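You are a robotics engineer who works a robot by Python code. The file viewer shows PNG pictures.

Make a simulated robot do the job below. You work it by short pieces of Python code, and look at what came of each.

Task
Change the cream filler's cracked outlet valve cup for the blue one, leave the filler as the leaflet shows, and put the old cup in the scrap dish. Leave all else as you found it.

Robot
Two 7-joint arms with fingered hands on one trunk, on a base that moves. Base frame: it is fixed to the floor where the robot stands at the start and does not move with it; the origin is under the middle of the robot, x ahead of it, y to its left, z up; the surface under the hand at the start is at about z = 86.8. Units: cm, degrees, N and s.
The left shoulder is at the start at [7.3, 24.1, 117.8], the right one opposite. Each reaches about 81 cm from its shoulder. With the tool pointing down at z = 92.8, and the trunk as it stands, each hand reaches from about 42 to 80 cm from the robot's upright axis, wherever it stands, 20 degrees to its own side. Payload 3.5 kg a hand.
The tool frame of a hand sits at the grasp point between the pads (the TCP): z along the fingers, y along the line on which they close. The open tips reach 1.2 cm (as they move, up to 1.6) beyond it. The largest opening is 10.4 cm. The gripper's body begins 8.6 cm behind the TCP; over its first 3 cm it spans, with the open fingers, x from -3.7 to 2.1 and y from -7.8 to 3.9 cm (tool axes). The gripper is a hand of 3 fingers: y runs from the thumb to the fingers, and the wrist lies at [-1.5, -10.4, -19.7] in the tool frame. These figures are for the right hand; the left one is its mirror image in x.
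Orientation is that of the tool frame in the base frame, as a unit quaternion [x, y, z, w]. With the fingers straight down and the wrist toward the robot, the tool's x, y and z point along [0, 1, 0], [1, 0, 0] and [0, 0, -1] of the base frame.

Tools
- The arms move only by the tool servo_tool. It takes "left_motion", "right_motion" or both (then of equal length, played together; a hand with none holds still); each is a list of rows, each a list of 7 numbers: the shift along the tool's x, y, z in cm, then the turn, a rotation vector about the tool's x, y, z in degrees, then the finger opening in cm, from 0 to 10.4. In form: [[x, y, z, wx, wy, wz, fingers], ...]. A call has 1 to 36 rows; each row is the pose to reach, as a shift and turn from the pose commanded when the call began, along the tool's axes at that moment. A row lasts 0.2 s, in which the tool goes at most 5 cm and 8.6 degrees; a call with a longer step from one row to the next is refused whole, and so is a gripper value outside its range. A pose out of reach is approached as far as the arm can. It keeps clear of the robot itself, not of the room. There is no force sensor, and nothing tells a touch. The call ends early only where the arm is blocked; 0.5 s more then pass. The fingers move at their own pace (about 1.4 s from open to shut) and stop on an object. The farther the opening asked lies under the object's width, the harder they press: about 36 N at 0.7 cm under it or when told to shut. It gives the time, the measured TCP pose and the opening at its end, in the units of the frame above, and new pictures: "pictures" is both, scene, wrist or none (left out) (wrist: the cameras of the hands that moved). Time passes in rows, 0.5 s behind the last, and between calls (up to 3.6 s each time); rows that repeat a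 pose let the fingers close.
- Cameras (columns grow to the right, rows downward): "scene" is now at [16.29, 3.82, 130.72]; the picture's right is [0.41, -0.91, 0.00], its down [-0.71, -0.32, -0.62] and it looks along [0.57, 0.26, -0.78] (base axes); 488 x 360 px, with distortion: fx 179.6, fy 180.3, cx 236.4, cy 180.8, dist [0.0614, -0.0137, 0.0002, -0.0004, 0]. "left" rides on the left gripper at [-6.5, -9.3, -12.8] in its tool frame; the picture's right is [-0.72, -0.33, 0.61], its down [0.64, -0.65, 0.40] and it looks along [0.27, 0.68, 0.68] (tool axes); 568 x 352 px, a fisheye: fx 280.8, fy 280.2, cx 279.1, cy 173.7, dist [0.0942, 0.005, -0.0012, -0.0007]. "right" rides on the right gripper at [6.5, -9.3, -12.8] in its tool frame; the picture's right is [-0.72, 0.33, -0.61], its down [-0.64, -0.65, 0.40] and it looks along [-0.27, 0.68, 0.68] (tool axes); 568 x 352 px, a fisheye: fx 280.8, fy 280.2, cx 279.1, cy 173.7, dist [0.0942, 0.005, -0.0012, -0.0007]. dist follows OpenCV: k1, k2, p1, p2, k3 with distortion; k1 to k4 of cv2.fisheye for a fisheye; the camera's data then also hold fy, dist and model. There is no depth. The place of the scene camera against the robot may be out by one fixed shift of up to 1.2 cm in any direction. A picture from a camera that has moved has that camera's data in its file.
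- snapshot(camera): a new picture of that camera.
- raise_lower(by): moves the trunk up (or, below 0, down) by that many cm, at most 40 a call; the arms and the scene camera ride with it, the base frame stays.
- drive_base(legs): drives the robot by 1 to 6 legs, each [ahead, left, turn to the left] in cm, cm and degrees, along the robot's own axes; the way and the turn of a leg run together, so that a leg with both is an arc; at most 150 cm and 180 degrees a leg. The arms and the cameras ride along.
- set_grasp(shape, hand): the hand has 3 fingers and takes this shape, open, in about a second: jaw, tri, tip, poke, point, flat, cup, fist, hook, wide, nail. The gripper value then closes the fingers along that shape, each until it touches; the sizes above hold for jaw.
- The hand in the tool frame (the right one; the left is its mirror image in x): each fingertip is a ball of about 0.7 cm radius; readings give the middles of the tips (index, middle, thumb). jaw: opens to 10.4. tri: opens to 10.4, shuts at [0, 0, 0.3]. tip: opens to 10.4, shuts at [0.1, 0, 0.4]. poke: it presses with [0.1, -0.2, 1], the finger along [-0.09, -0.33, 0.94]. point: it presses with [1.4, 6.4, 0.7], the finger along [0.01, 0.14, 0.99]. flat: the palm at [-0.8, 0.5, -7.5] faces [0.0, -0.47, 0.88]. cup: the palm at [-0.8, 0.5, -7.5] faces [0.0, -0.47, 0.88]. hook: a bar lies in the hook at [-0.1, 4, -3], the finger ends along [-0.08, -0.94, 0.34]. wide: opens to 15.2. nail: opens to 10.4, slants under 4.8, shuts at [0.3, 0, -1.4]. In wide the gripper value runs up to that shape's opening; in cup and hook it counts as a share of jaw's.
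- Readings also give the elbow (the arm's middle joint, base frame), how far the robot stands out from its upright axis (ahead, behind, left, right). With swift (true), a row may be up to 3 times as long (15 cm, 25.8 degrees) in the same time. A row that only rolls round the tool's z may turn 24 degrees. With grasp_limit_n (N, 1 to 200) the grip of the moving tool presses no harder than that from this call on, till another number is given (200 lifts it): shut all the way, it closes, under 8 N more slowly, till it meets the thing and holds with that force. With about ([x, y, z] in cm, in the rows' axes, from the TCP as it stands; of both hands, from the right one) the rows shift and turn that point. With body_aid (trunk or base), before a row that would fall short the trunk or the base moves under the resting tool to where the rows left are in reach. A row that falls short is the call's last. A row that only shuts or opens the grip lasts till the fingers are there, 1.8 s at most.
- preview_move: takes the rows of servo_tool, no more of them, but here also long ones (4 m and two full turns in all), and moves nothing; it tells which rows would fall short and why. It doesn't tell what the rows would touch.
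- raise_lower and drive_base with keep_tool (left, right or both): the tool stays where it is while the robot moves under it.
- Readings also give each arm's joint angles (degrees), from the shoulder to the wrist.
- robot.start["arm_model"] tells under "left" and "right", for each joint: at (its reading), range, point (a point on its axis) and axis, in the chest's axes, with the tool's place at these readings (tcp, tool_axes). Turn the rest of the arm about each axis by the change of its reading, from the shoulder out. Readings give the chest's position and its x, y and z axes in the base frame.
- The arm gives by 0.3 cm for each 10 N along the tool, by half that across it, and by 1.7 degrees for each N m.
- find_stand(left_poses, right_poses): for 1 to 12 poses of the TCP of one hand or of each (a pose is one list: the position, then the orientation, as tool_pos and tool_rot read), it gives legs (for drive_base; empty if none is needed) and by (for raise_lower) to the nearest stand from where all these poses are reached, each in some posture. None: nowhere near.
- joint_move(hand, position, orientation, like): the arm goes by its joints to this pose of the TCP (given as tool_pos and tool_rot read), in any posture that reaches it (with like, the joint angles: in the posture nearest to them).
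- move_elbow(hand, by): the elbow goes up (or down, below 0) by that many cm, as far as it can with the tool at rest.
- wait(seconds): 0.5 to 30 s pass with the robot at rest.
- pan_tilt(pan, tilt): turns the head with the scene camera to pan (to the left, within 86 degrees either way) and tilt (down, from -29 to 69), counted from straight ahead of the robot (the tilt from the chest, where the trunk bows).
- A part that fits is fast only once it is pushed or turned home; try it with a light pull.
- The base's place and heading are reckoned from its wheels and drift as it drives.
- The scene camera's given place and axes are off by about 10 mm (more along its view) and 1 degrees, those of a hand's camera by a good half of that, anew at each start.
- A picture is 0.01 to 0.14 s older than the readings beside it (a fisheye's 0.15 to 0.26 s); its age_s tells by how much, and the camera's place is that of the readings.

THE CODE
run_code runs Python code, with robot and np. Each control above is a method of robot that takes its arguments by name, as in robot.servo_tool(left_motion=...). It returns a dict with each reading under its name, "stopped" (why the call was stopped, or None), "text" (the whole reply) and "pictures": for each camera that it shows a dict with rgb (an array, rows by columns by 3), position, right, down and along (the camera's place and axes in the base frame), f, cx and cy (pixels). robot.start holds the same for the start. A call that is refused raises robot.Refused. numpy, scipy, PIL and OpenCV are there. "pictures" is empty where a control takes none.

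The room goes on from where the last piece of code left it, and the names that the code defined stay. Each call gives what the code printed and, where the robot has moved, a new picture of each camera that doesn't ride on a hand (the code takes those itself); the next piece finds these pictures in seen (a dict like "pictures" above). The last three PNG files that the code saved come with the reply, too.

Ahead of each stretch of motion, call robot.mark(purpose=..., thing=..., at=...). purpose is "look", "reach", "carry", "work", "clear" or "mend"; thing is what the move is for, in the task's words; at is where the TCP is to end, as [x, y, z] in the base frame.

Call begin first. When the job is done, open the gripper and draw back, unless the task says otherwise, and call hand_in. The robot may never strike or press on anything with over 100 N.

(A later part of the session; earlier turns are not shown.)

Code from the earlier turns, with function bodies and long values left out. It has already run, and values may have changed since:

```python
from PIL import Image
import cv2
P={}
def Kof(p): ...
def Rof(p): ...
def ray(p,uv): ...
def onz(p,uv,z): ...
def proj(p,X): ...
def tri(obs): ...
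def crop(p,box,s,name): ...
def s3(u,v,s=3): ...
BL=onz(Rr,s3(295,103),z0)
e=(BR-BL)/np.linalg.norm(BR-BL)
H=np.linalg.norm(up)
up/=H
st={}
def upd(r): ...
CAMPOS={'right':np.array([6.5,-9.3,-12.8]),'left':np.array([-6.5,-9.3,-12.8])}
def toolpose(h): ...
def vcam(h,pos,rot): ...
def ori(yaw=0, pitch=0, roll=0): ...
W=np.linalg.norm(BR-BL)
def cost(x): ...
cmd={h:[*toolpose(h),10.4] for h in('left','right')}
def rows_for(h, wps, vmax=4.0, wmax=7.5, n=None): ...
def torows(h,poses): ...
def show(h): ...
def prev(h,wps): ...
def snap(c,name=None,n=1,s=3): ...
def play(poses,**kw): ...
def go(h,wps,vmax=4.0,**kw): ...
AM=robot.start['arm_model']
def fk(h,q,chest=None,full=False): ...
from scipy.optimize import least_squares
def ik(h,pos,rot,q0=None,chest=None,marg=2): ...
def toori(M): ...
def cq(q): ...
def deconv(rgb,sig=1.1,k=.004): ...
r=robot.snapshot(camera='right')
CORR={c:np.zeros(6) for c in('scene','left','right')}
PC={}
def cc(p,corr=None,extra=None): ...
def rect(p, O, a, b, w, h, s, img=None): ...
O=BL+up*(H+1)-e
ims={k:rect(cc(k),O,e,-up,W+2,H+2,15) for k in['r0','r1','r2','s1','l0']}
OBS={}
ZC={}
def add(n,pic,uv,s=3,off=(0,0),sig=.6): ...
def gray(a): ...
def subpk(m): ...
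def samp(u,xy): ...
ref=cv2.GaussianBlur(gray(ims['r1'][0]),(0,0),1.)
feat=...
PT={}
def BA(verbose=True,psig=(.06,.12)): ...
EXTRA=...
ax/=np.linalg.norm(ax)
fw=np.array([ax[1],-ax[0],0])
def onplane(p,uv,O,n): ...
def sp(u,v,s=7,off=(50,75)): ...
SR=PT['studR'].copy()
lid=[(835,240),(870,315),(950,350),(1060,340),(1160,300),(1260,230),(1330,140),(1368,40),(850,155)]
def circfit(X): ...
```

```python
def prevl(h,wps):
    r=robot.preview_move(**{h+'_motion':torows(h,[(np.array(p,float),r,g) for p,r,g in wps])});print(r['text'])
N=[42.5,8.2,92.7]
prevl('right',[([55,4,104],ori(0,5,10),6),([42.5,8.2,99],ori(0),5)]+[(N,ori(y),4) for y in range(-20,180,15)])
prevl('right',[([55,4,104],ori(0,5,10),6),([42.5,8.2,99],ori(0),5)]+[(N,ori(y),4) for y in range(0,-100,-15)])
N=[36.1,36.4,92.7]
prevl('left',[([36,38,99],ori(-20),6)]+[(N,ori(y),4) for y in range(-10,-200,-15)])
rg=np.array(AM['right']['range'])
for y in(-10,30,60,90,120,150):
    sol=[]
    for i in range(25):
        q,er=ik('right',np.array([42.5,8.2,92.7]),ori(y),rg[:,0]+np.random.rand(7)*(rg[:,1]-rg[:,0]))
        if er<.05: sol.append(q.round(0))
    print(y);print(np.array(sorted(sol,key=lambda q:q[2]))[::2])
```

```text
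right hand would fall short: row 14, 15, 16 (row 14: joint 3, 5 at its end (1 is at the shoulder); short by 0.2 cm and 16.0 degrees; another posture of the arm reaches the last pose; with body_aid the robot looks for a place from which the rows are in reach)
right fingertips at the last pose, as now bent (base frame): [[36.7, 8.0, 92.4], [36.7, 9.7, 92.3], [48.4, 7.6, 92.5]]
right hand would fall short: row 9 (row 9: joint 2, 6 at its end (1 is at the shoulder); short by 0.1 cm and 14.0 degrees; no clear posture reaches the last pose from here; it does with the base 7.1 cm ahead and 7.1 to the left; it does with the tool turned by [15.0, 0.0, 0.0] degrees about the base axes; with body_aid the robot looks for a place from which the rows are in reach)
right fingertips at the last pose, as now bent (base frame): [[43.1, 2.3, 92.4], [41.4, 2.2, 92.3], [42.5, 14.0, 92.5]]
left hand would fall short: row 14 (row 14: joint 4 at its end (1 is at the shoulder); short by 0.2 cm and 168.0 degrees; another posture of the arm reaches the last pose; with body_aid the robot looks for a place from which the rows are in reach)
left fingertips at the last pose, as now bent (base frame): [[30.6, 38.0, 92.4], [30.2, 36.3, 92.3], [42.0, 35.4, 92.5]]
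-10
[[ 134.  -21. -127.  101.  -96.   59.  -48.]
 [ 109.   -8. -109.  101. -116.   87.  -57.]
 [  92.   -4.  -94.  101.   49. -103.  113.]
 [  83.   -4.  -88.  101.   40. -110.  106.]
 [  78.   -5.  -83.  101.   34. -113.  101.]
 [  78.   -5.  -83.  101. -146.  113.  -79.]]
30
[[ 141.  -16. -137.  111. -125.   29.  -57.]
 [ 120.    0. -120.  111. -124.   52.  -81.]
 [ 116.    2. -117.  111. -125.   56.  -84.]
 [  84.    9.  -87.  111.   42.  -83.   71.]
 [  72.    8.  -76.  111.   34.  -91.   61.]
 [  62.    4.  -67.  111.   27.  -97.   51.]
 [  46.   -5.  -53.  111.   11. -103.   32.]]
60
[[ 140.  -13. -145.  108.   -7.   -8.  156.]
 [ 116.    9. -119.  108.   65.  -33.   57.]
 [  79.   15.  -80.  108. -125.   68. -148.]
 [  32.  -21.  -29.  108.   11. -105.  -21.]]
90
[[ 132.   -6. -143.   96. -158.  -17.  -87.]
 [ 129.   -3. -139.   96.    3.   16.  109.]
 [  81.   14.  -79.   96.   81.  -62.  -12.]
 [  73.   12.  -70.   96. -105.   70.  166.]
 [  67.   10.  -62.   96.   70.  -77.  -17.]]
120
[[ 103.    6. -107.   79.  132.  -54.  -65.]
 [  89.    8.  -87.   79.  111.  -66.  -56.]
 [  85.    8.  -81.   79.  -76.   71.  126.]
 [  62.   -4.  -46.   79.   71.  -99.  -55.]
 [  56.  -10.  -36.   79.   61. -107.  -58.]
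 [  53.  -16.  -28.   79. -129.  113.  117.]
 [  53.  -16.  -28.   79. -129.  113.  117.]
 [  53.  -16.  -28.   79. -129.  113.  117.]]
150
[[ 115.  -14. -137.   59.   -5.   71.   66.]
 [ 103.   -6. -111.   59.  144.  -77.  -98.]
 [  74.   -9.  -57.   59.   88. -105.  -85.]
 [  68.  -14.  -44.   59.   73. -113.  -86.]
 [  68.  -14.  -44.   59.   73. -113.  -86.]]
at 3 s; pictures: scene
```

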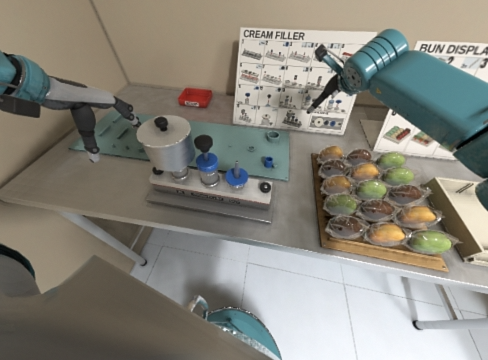

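```python
def jpath(h,qa,qb):
    for t in np.linspace(0,1,11):
        p,M,js=fk(h,qa+(qb-qa)*t,full=True);print('%.1f'%t,p,'z axis',M[:,2],'cam',p+M@CAMPOS[h],'wrist',js[5])
qa,er=ik('right',np.array([60,-5,110.]),ori(0,8,10));print(qa,er)
qb,er=ik('right',np.array([46,0,108.]),ori(25),[85,9,-87,111,42,-83,71]);print(qb,er)
jpath('right',qa,qb)
```

```text
[ 101.69   25.23  -75.86   95.77 -124.78   80.64 -107.89] 0.0008253272376882512
[ 98.39  20.76 -70.13 114.23  63.84 -92.84  63.25] 0.00047764788178236993
0.0 [ 60.  -5. 110.] z axis [ 0.14  0.17 -0.98] cam [ 48.88  -0.82 122.31] wrist [ 46.99  -9.91 127.52]
0.1 [ 53.76   4.98 112.14] z axis [-0.14  0.64 -0.76] cam [ 46.61   1.33 127.24] wrist [ 46.06  -9.3  127.54]
0.2 [ 47.62  11.55 118.47] z axis [-0.36  0.89 -0.28] cam [ 46.56   0.92 131.83] wrist [ 45.12  -8.73 127.56]
0.3 [ 44.44  14.14 126.78] z axis [-0.33  0.9   0.29] cam [ 48.63  -0.85 133.87] wrist [ 44.16  -8.21 127.59]
0.4 [ 45.38  13.62 133.93] z axis [-0.03  0.72  0.69] cam [ 51.1   -2.43 132.38] wrist [ 43.19  -7.73 127.61]
0.5 [ 49.52  11.54 137.24] z axis [0.44 0.49 0.75] cam [ 51.86  -2.83 128.27] wrist [ 42.21  -7.29 127.64]
0.6 [ 54.45   9.28 135.62] z axis [0.84 0.31 0.45] cam [ 49.83  -2.06 123.68] wrist [ 41.21  -6.9  127.66]
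0.7 [ 57.55   7.43 129.78] z axis [ 0.98  0.21 -0.06] cam [ 45.62  -0.7  120.6 ] wrist [ 40.21  -6.56 127.68]
0.8 [ 57.11   5.75 121.71] z axis [ 0.81  0.15 -0.57] cam [ 40.91   0.62 119.74] wrist [ 39.21  -6.25 127.7 ]
0.9 [ 52.9    3.51 113.79] z axis [ 0.43  0.09 -0.9 ] cam [ 37.19   1.57 120.28] wrist [ 38.2   -5.99 127.72]
1.0 [ 46.   0. 108.] z axis [ 0. -0. -1.] cam [ 34.82   1.96 120.8 ] wrist [ 37.18  -5.78 127.73]
at 3 s; pictures: none, as the robot has not moved
```

```python
robot.mark(purpose='reach',thing='right thumb nut of the cream filler',at=[42.5,8.2,92.7])
go('right',[([61,-4,109],ori(0,8,10),6)])
pb=np.array([45.5,3,106.]);rb=ori(50)
qb,er=ik('right',pb,rb,[85,9,-87,111,55,-75,40]);print(qb,er)
r=upd(robot.joint_move(hand='right',position=pb.tolist(),orientation=rb.as_quat().tolist(),like=qb.tolist()));print(r['text'])
cmd['right']=[pb,rb,6];show('right')
snap('right','r3',n=10)
```

```text
right pos [ 61.02  -4.   109.05] err [0.02 0.   0.05] rerr [ 0.18 -0.37 -0.15] open 6.16 J [99.6, 23.0, -74.8, 92.9, -127.4, 80.1, -108.9]
[ 95.12  20.82 -70.48 109.64  70.54 -78.76  37.31] 0.0003862475454489368
time_s: 8.8
left_tool_pos: [33.84, 40.5, 103.07]
left_tool_rot: [0.707, 0.707, -0.001, 0.0]
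left_opening: 10.37
left_shape: jaw
left_fingertips: [[-0.62, 5.82, 0.28], [1.09, 5.85, 0.35], [0.02, -5.89, 0.17]]
left_joint angles: [-5.5, 56.8, 50.0, 141.4, 72.8, -102.1, 23.7]
left_elbow: [5.4, 50.5, 103.05]
right_tool_pos: [45.4, 2.96, 106.05]
right_tool_rot: [0.343, 0.94, 0.0, -0.002]
right_opening: 6.03
right_shape: jaw
right_fingertips: [[0.64, 3.74, 0.41], [-1.08, 3.67, 0.37], [-0.07, -3.79, 0.32]]
right_joint angles: [95.3, 21.1, -70.8, 109.8, 70.8, -78.5, 37.6]
right_elbow: [36.72, -32.24, 116.89]
trunk travel left (down, up): [-27.5, 47.9]
robot x, y, heading: [0.24, -0.05, -0.1]
stands out: [51.4, 24.0, 57.7, 38.7]
chest position: [5.37, 0.04, 118.05]
chest axes: [[0.9889, 0.0, -0.1487], [0.0, 1.0, 0.0], [0.1487, 0.0, 0.9889]]
head pan, tilt: [24.4, 51.5]
right pos [ 45.4    2.96 106.05] err [-0.1  -0.04  0.05] rerr [ 0.08  0.22 -0.09] open 6.03 J [95.3, 21.1, -70.8, 109.8, 70.8, -78.5, 37.6]
at 9 s; pictures: scene, r3.png
```

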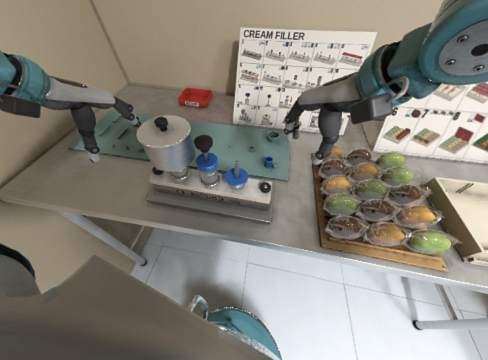

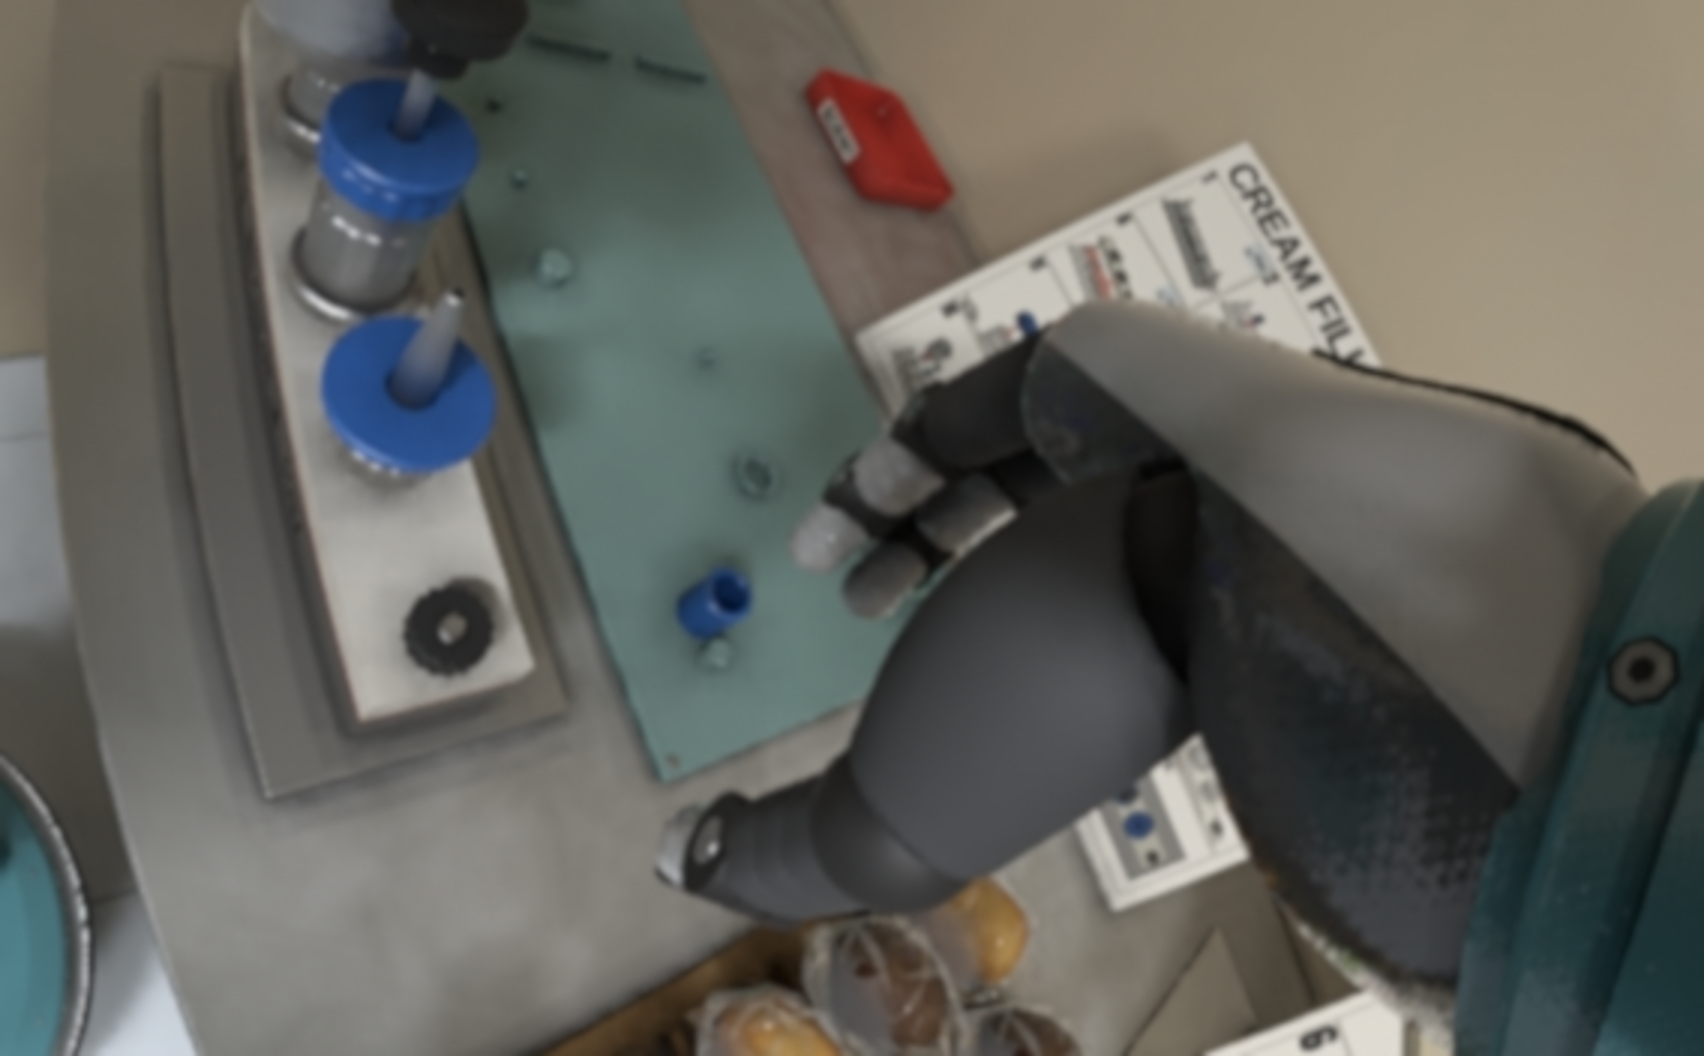

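```python
snap('scene','s2',n=15,s=0)
for n,uv in dict(studR=(453,627),plNR=(360,720),plFR=(535,668),baseNR=(267,797),baseNL=(163,64),matNR=(665,779),matstudNR=(672,761),cuptop=(732,591),pegR=(716,657),smallring=(758,474),pinR=(707,356),pinL=(520,176),pegL=(494,104),noztip=(456,297),baseFR=(567,711),peg3=(555,266)).items(): add(n,'r3',uv)
add('noztip','s1',(1309,606),7,(50,75));add('baseFR','r0',(316,677))
add('dishFR','r3',(868,178),sig=2);add('dishBR','r3',(951,190),sig=2)
add('leafTL','r3',(1247,142));add('leafTL','s1',(722,84));add('leafBLc','r3',(856,337));add('leafBLc','r0',(295,100));add('leafBLc','r1',(30,497));add('leafBLc','s1',(1281,341),7,(50,75))
add('leafBRc','r3',(1116,910));add('leafBRc','r0',(846,448));add('leafBRc','r1',(862,648))
for n in('dishFR','dishBR'):PT.pop(n)
BA()
def mont(pic,names,hw=16,s=10,fn='m.png',img=None,cols=5):
    p=cc(pic);tiles=[]
    for n in names:
        X=PT[n] if isinstance(n,str) else n;u=proj(p,X);c=np.round(u).astype(int)
        t=Image.fromarray(p['rgb'] if img is None else img).crop((c[0]-hw,c[1]-hw,c[0]+hw,c[1]+hw)).resize((2*hw*s,2*hw*s),Image.BICUBIC);t=np.array(t)
        q=((u-c+hw+.5)*s).astype(int);cv2.drawMarker(t,tuple(map(int,q)),(255,255,0),cv2.MARKER_CROSS,8,1)
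        cv2.putText(t,f'{n if isinstance(n,str) else ""} {u[0]:.1f},{u[1]:.1f}',(3,14),0,.5,(255,255,0),1);tiles.append(t)
    while len(tiles)%cols:tiles.append(tiles[0]*0)
    Image.fromarray(np.vstack([np.hstack(tiles[i:i+cols]) for i in range(0,len(tiles),cols)])).save(fn)
mont('r3',['studR','plNR','plFR','baseNR','baseFR','matstudNR','cuptop','pegR','smallring','noztip'],img=deconv(P['r3']['rgb'],1,.008))
```

```text
cost 61.83716823375322 393
{'scene': array([-0.11,  1.44,  0.01, -0.2 ,  0.02, -0.12]), 'left': array([ 0.15,  0.14, -0.15,  0.18,  0.08,  0.04]), 'right': array([ 0.78,  0.21, -0.01, -0.01,  0.57, -0.19])} [0.25 0.27 0.27 0.22 0.23 0.24 0.28 0.29 0.29 0.39 0.34 0.41 0.15 0.16 0.2  0.19 0.18 0.23]
l0 rms 0.93 [ 0.    0.   -0.    0.01  0.01  0.  ] []
r0 rms 0.50 [ 0.05  0.03 -0.03 -0.02 -0.05  0.11] [('plNR', [0.2, 1.6]), ('plFR', [0.6, -1.7]), ('matFR', [2.1, -1.9])]
r1 rms 0.24 [-0.06 -0.03  0.08 -0.06 -0.06  0.15] []
r2 rms 0.18 [ 0.02  0.01 -0.07  0.1   0.06 -0.36] []
r3 rms 0.54 [ 0.01 -0.    0.02 -0.01  0.09  0.09] []
s0 rms 0.06 [-0.  0. -0. -0.  0.  0.] []
s1 rms 0.67 [-0.    0.    0.   -0.01 -0.   -0.01] [('dishFR', [-3.0, 4.0])]
matstudFR [75.65  9.54 86.91] [0.26 0.16 0.43]
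matstudNR [53.56  4.16 86.91] [0.22 0.12 0.43]
bigring [69.88 13.72 88.37] [0.22 0.16 0.36]
smallring [61.25 18.77 87.3 ] [0.19 0.18 0.34]
cuptop [56.35 11.03 89.74] [0.18 0.14 0.34]
pegR [56.85  8.84 86.9 ] [0.31 0.16 0.54]
pinR [59.85 26.49 86.74] [0.37 0.37 0.56]
studR [42.42  7.91 94.09] [0.14 0.14 0.36]
plNR [39.89  5.61 91.92] [0.14 0.13 0.37]
plFR [45.78  7.08 91.94] [0.16 0.14 0.37]
baseNR [37.23  3.92 87.6 ] [0.14 0.13 0.35]
baseNL [29.5  37.17 87.6 ] [0.23 0.32 0.35]
matNR [53.09  3.37 86.73] [0.17 0.12 0.29]
matFR [76.55  8.99 86.72] [0.21 0.15 0.29]
lidknob [ 37.46  29.74 109.07] [0.35 0.28 0.29]
pegL [47.28 41.96 87.04] [0.28 0.41 0.39]
pinL [48.69 36.07 87.28] [0.27 0.36 0.38]
dishFR [77.82 47.12 87.65] [1.19 0.82 0.8 ]
dishBR [87.79 49.42 89.23] [1.51 0.95 0.81]
noztip [ 40.8   14.98 101.11] [0.17 0.23 0.35]
baseFR [49.16  6.68 86.62] [0.25 0.16 0.65]
leafTL [ 86.78  34.52 112.73] [1.05 0.64 0.32]
leafBLc [73.16 31.49 86.34] [0.32 0.31 0.4 ]
leafBRc [82.72 -9.44 86.88] [0.47 0.2  0.5 ]
at 9 s; pictures: m.png
```

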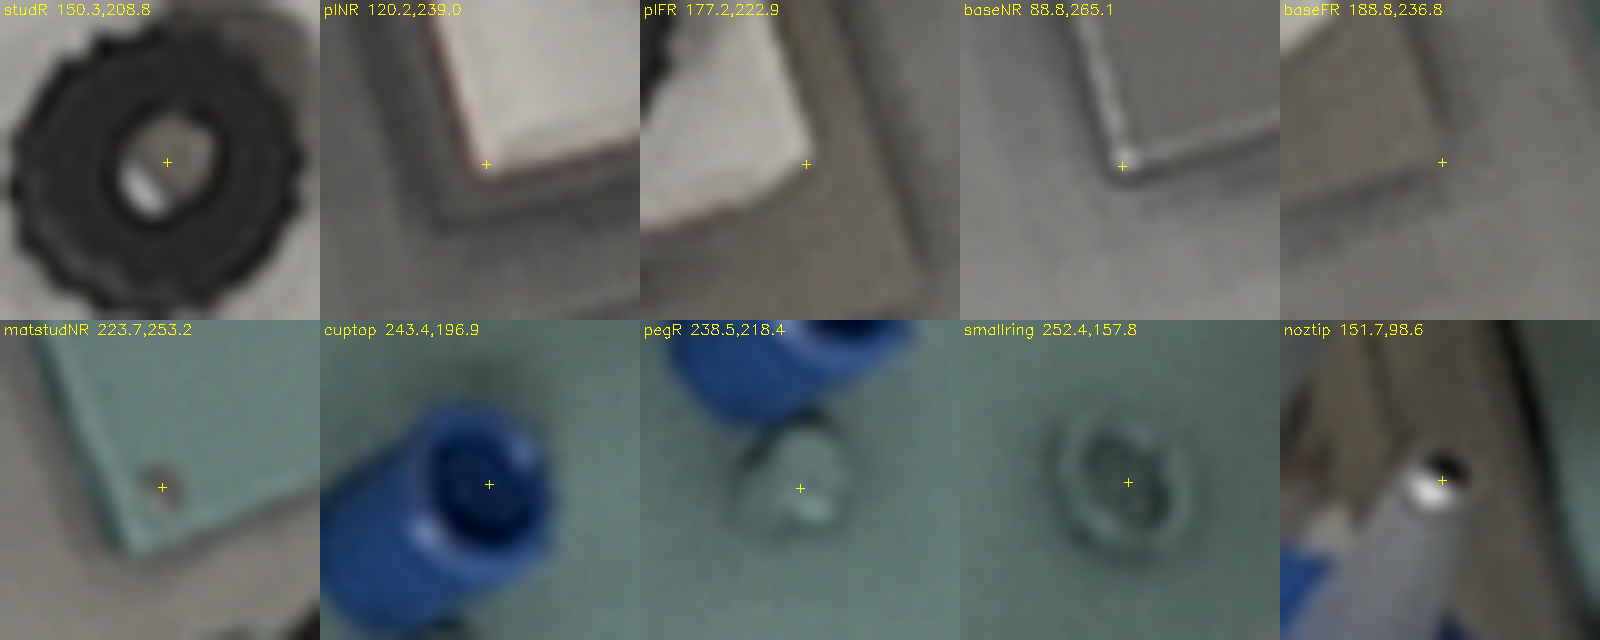

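```python
def tipview(pic,tips,fn,box=None,s=8,pts=[]):
    p=cc(pic);tp,tr=P[pic]['tool'];u=proj(p,tp+tr.apply(tips))
    if box is None: box=(int(u[:,0].min())-30,int(u[:,1].min())-30,int(u[:,0].max())+30,min(352,int(u[:,1].max())+30))
    t=np.array(Image.fromarray(p['rgb']).crop(box).resize(((box[2]-box[0])*s,(box[3]-box[1])*s),Image.BICUBIC))
    t=(255*(t/255.)**.7).astype(np.uint8)
    for a,T in zip(u,tips):
        d=np.linalg.norm(tp+tr.apply(T)-p['position']);q=tuple(map(int,(a-box[:2]+.5)*s))
        cv2.circle(t,q,int(.7/d*p['f']*s),(255,255,0),1);cv2.drawMarker(t,q,(255,255,0),0,8,1)
    Image.fromarray(t).save(fn);print(u,box)
tipview('r3',st['right_fingertips'],'a.png')
tipview('r0',robot.start['right_fingertips'],'b.png',s=5)
tipview('l0',robot.start['left_fingertips'],'c.png',s=5)
```

```text
[[268.23 180.38]
 [285.8  196.17]
 [230.86 281.22]] (200, 150, 315, 311)
[[278.69 160.25]
 [295.19 172.57]
 [212.   313.91]] (182, 130, 325, 343)
[[262.16 163.14]
 [247.01 177.87]
 [320.5  317.81]] (217, 133, 350, 347)
at 9 s; pictures: a.png, b.png, c.png
```

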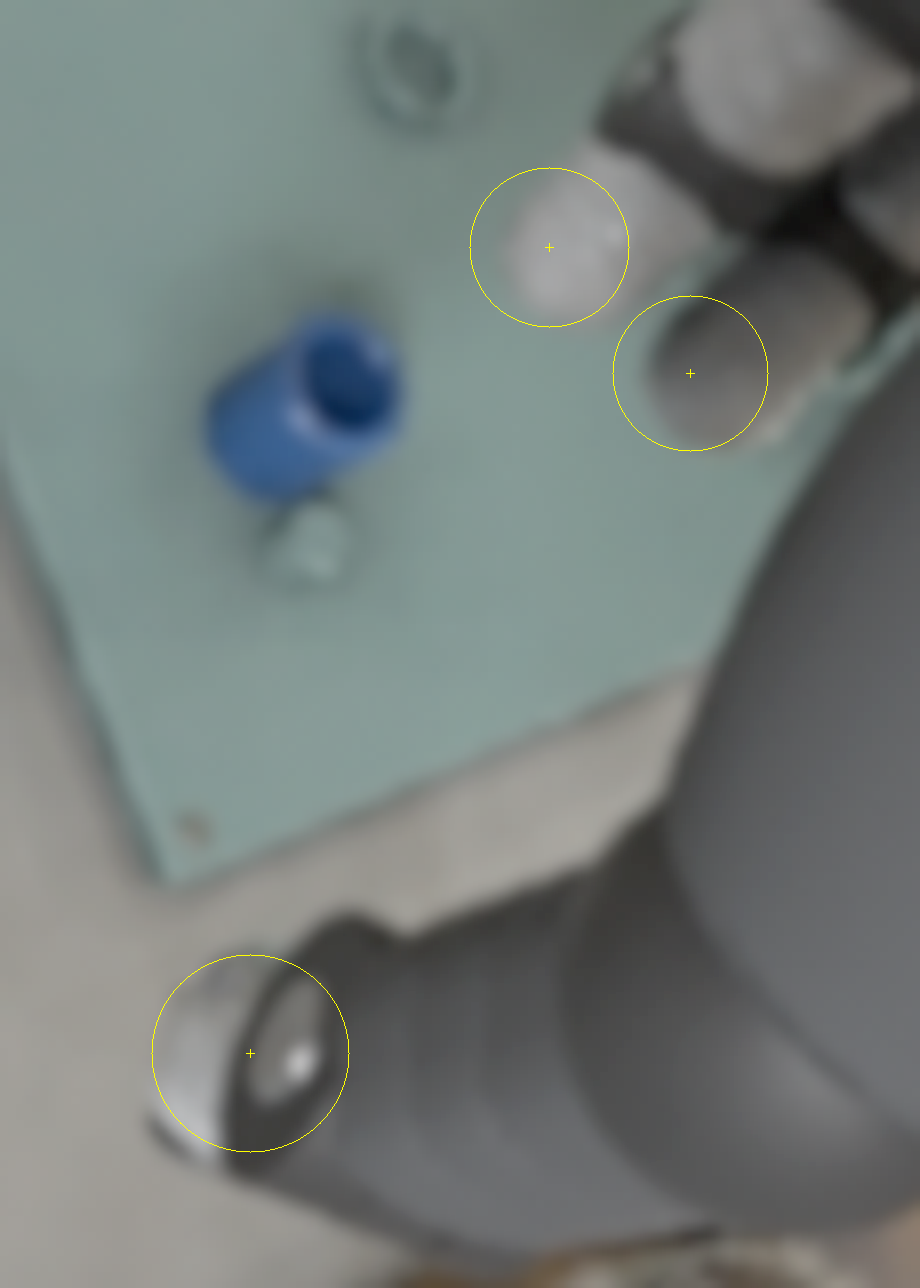

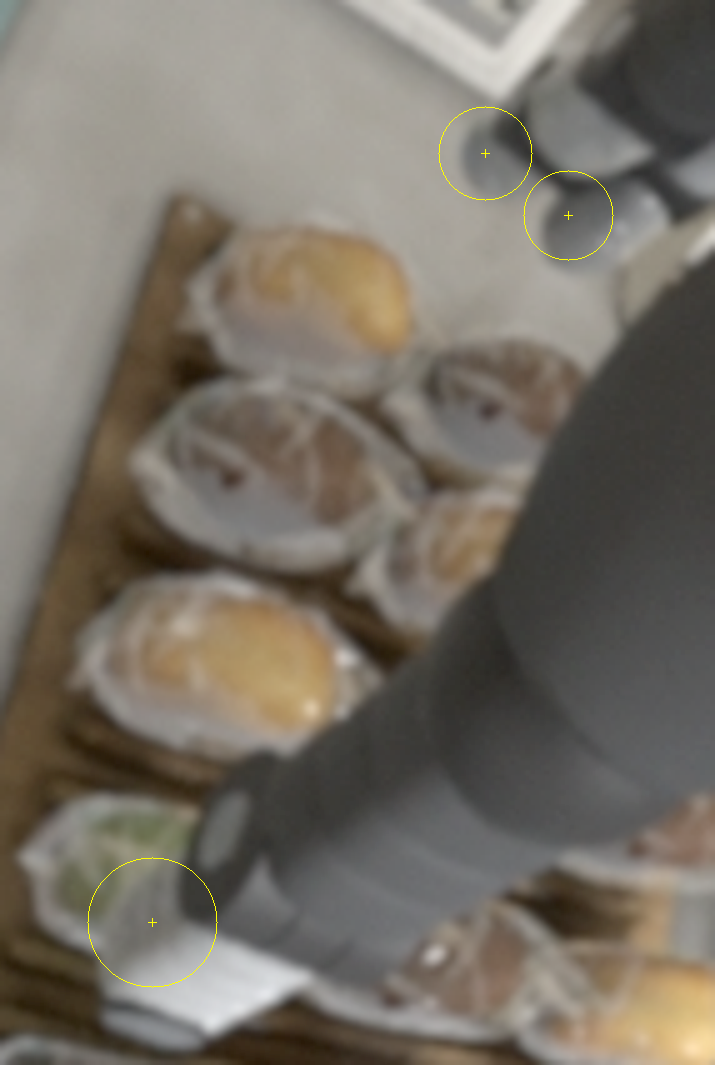

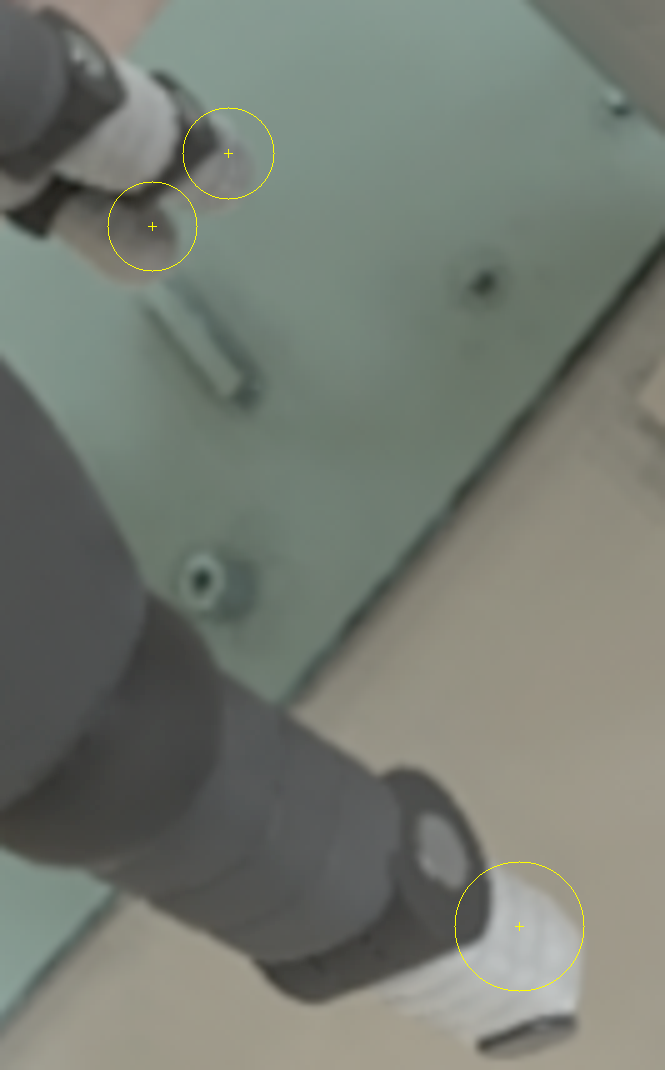

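```python
D=deconv(P['r2']['rgb'],1.05,.003);D1=deconv(P['r1']['rgb'],1.05,.005)
a=Image.fromarray(D).crop((0,195,215,275)).resize((215*8,80*8),Image.BICUBIC)
b=Image.fromarray(D1).crop((10,110,85,180)).resize((75*9,70*9),Image.BICUBIC)
c=Image.fromarray(deconv(P['r3']['rgb'],1.05,.005)).crop((70,0,180,70)).resize((110*9,70*9),Image.BICUBIC)
im=Image.new('RGB',(1720,1280));im.paste(a,(0,0));im.paste(b,(0,645));im.paste(c,(700,645));im.save('a.png')
crop(P['l0'],(330,0,568,260),6,'b.png')
p=cc('s2');tp=np.array([31,80,87.])
O2=np.array([SR[0],SR[1],87.])+ax*78+fw*52
im,_=rect(p,O2,-ax,-fw,90,62,16);Image.fromarray(im).save('c.png')
```

```text
at 9 s; pictures: a.png, b.png, c.png
```

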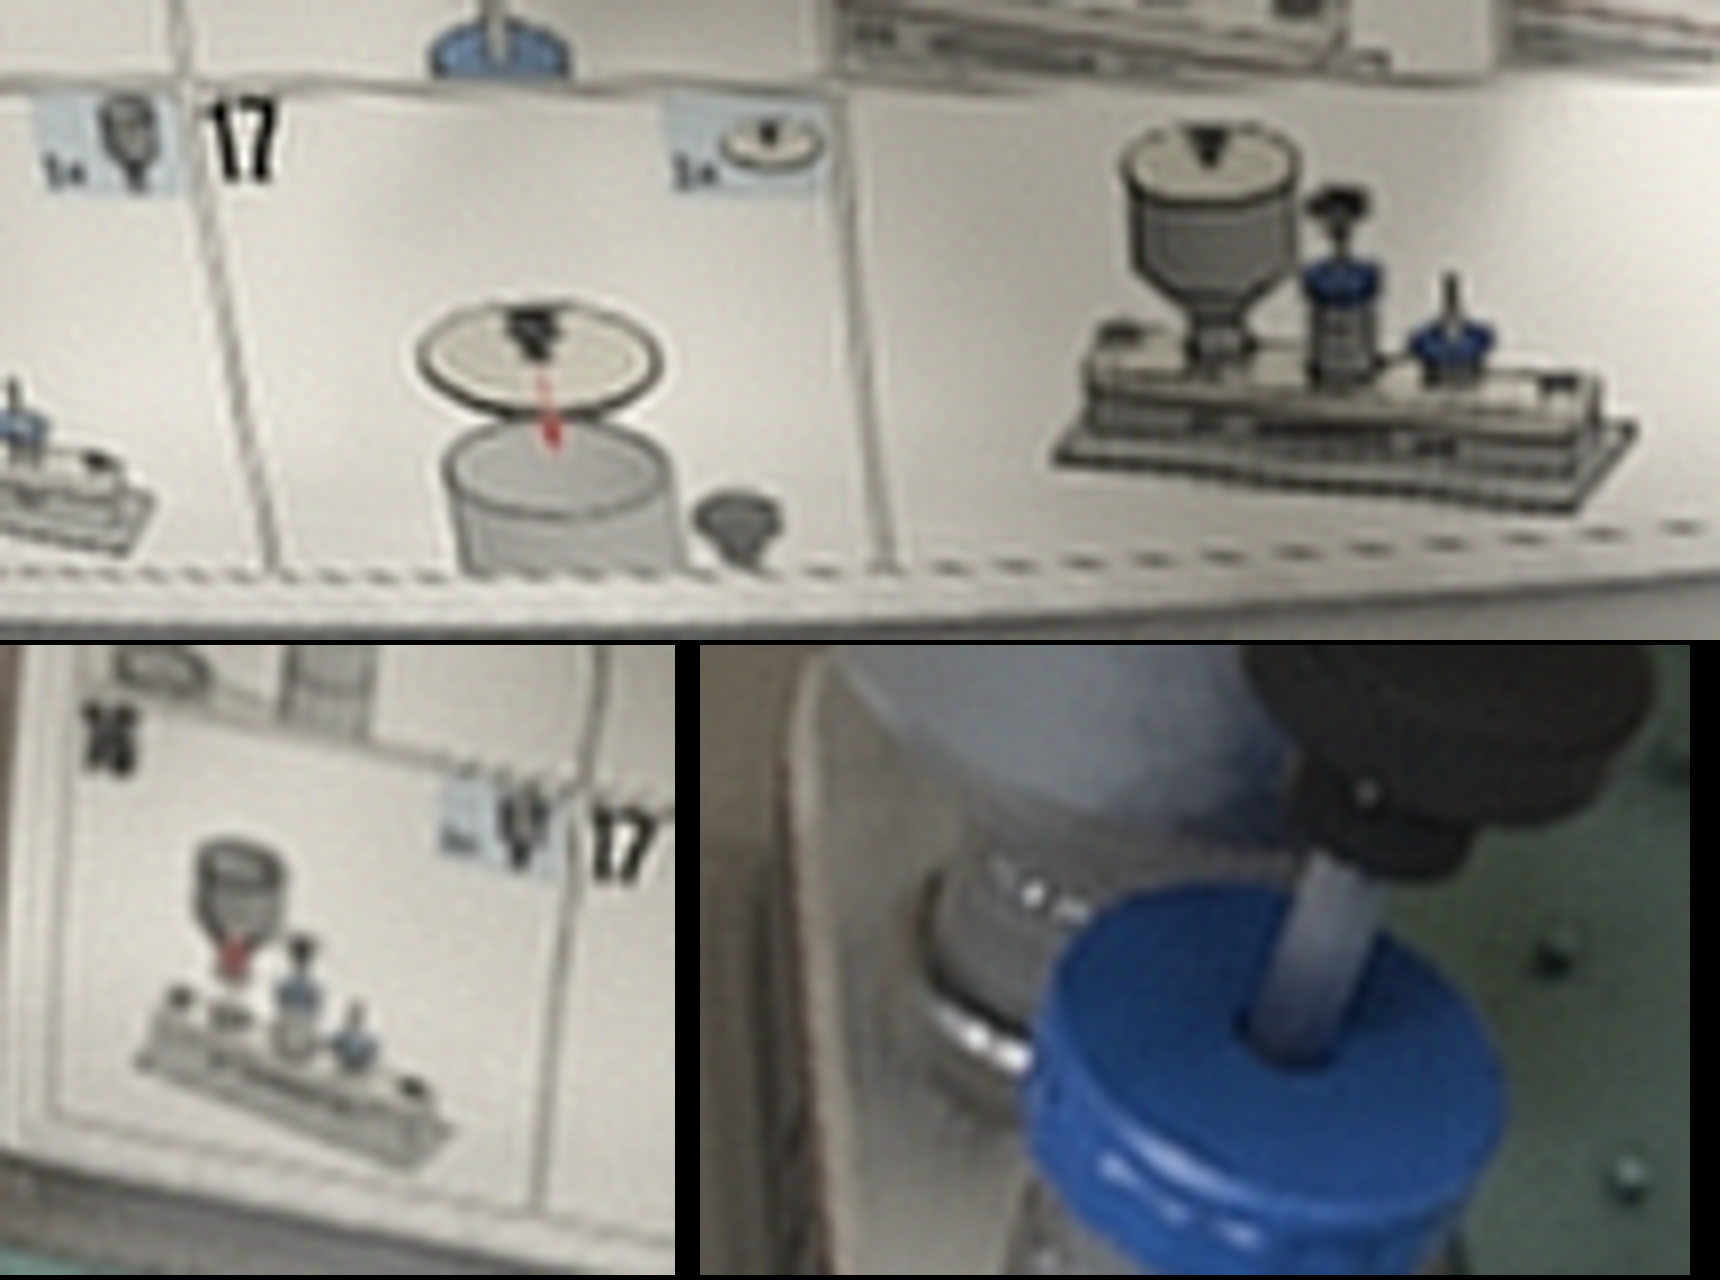

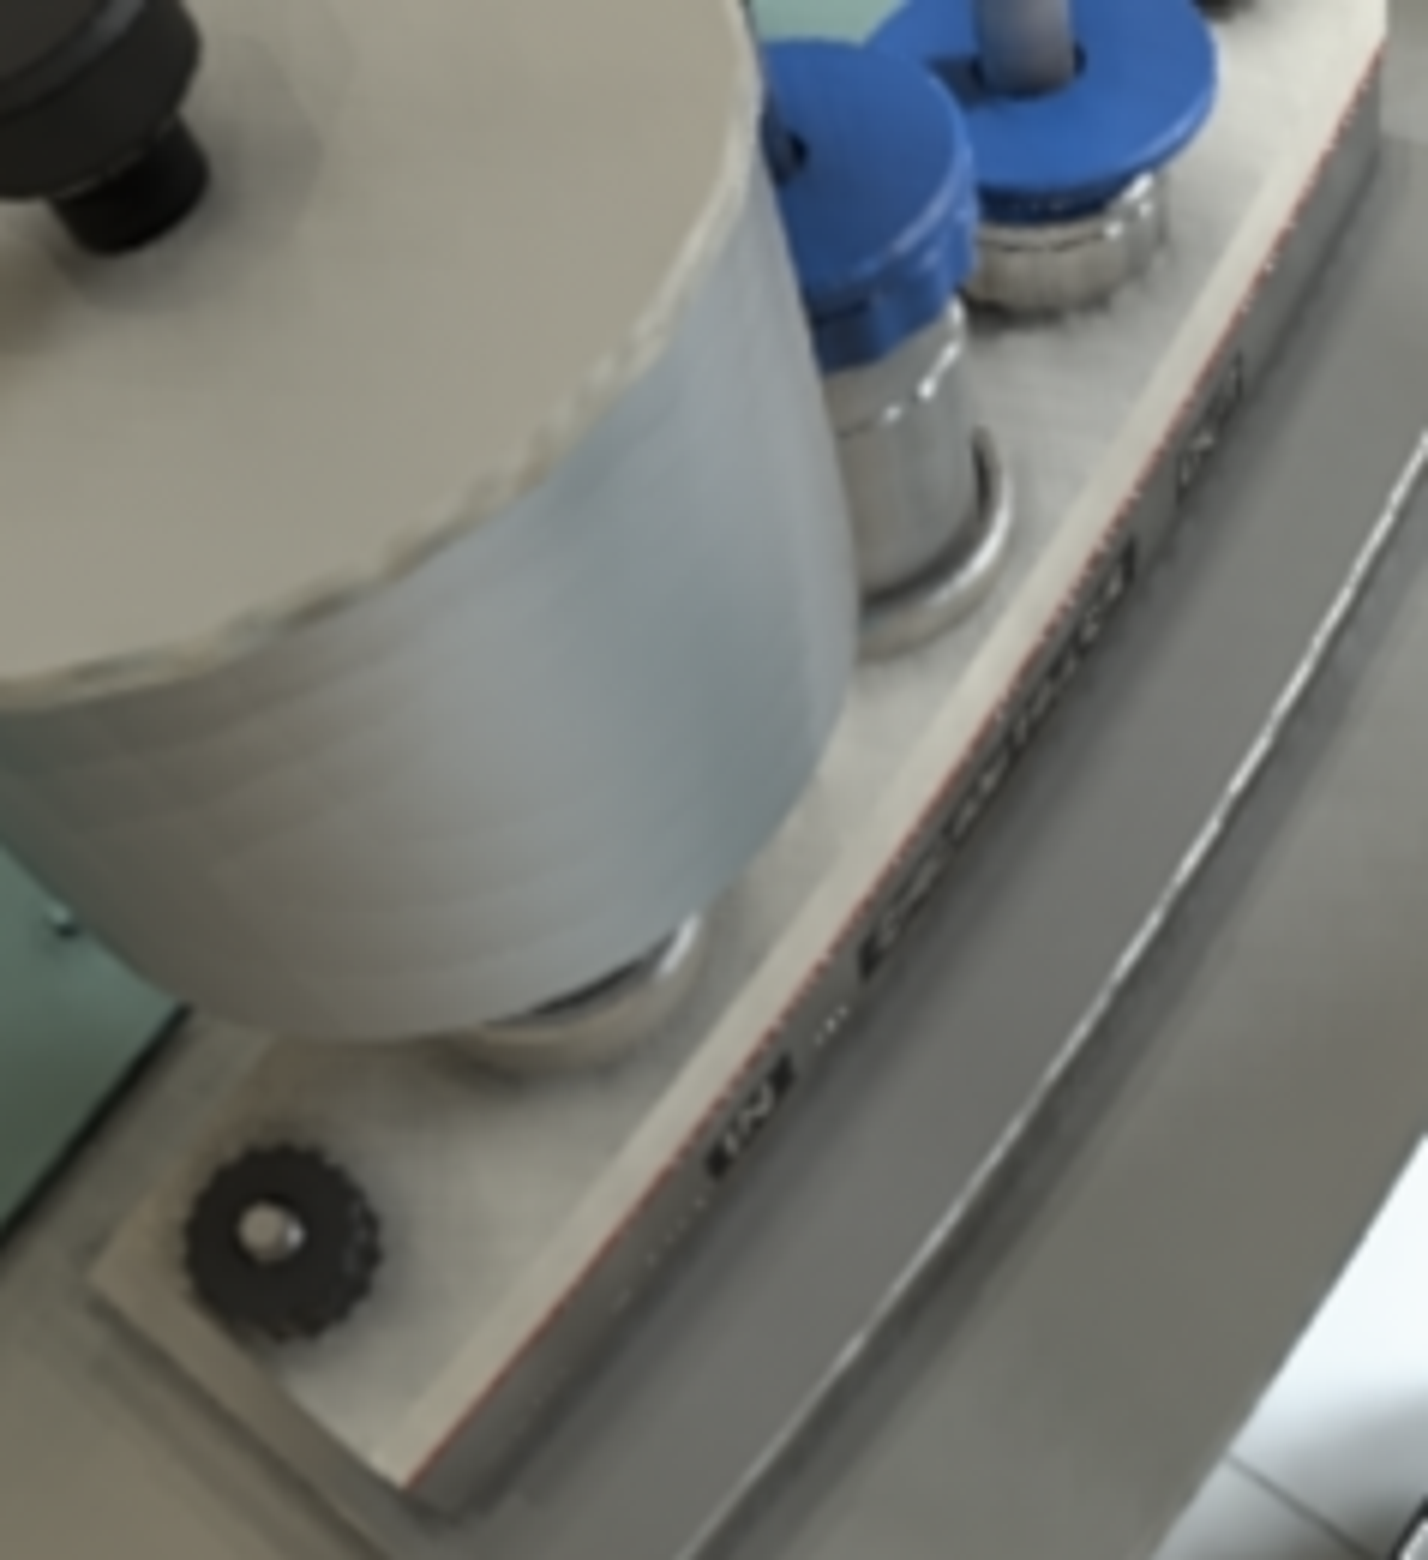

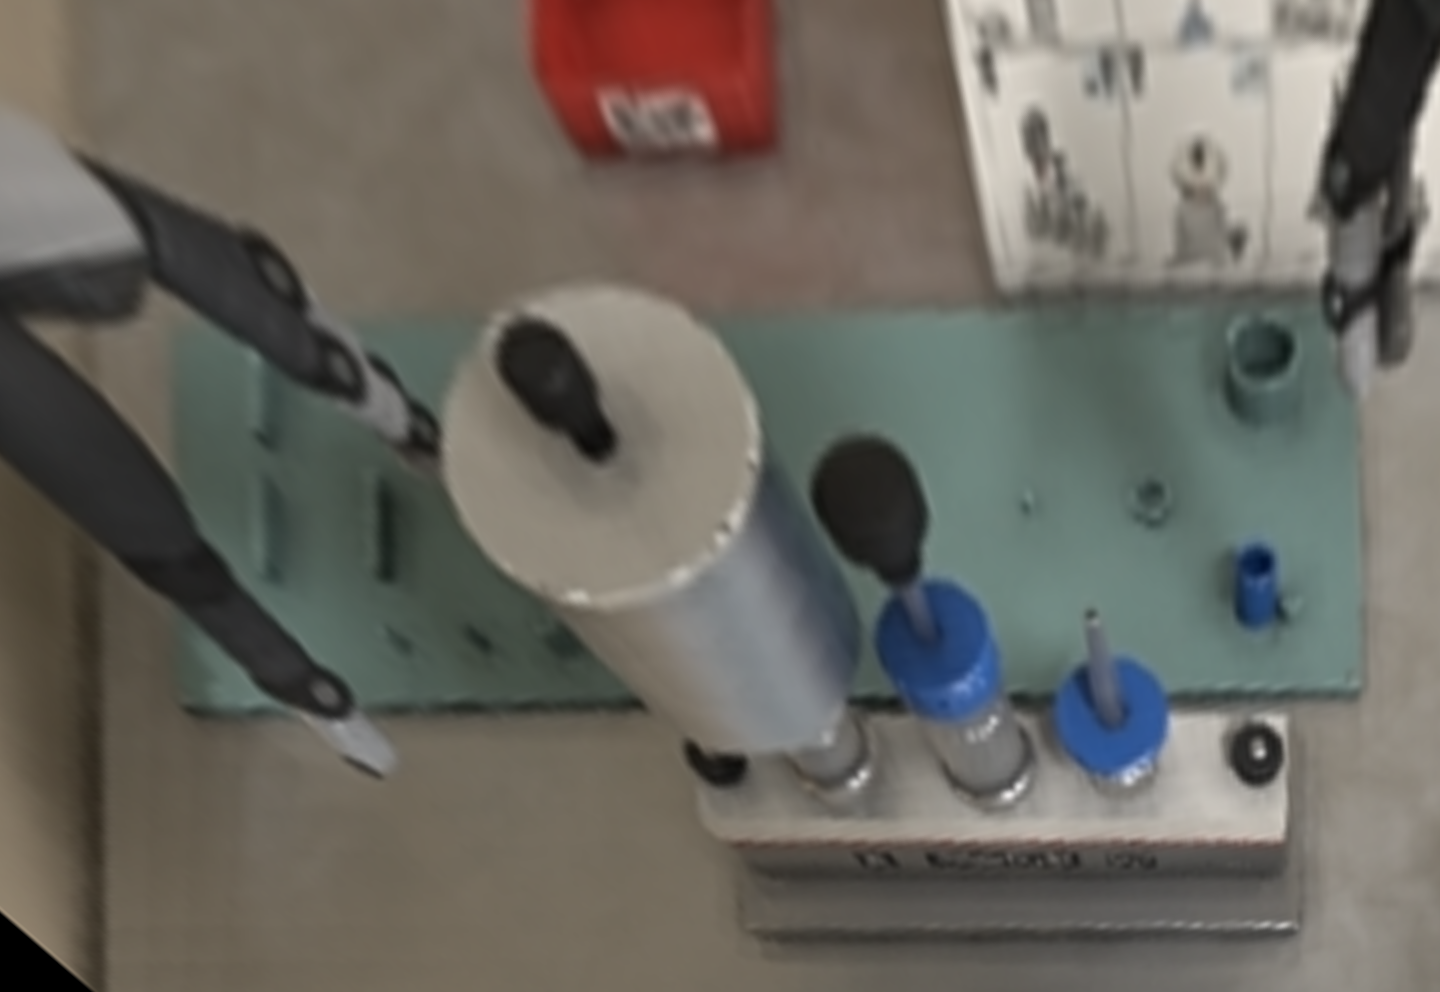

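```python
def gridrect(pic,O,a,b,w,h,s,fn,x0=0,y0=0,step=1,img=None,gam=.75):
    im,_=rect(cc(pic),O+a*x0+b*y0,a,b,w,h,s,img);im=(255*(im/255.)**gam).astype(np.uint8)
    for x in np.arange(np.ceil(x0),x0+w,step):
        for y in np.arange(np.ceil(y0),y0+h,step):
            cv2.circle(im,(int((x-x0)*s),int((y-y0)*s)),2 if (x%5==0 and y%5==0) else 1,(255,255,0) if x and y else (255,0,0),-1)
        cv2.putText(im,'%g'%x,(int((x-x0)*s)+2,12),0,.4,(255,255,0),1)
    for y in np.arange(np.ceil(y0),y0+h,step): cv2.putText(im,'%g'%y,(2,int((y-y0)*s)),0,.4,(255,255,0),1)
    if fn: Image.fromarray(im).save(fn)
    return im
tp,tr=toolpose('left');M=tr.as_matrix()
gridrect('s2',tp-M[:,0]*.3,M[:,1],M[:,2],24,20,40,'a.png',-13,-17)
tp,tr=toolpose('right');M=tr.as_matrix()
gridrect('s2',tp+M[:,0]*.3,-M[:,1],M[:,2],24,20,40,'b.png',-10,-17)
def overlay(pic,curves,fn,box=None,s=5,img=None):
    p=cc(pic) if isinstance(pic,str) else pic
    if box is None: box=(0,0,p['rgb'].shape[1],p['rgb'].shape[0])
    t=np.array(Image.fromarray(p['rgb'] if img is None else img).crop(box).resize((int((box[2]-box[0])*s),int((box[3]-box[1])*s)),Image.BICUBIC))
    t=(255*(t/255.)**.8).astype(np.uint8)
    for c in curves:
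        u=(proj(p,c).reshape(-1,2)-box[:2]+.5)*s
        for q in u: cv2.circle(t,(int(q[0]),int(q[1])),1,(255,255,0) if len(u)>1 else (255,0,255),-1 if len(u)>1 else 2)
    if fn: Image.fromarray(t).save(fn)
    return t
def circ(c,z,r,n=48):
    a=np.linspace(0,2*np.pi,n,endpoint=False);return np.c_[c[0]+r*np.cos(a),c[1]+r*np.sin(a),np.full(n,z)]
HC=np.array([37.45,29.8])
cv=[circ(HC,107.2,5.25,80),circ(HC,100.3,5.0,80),circ(HC,92.8,2.25),circ(HC,92,2.25)]
a=overlay('l0',cv,None,(260,0,520,200),4);b=overlay('s2',cv,None,(125,105,225,205),8)
Image.fromarray(np.hstack([a,b])).save('c.png')
```

```text
at 9 s; pictures: a.png, b.png, c.png
```

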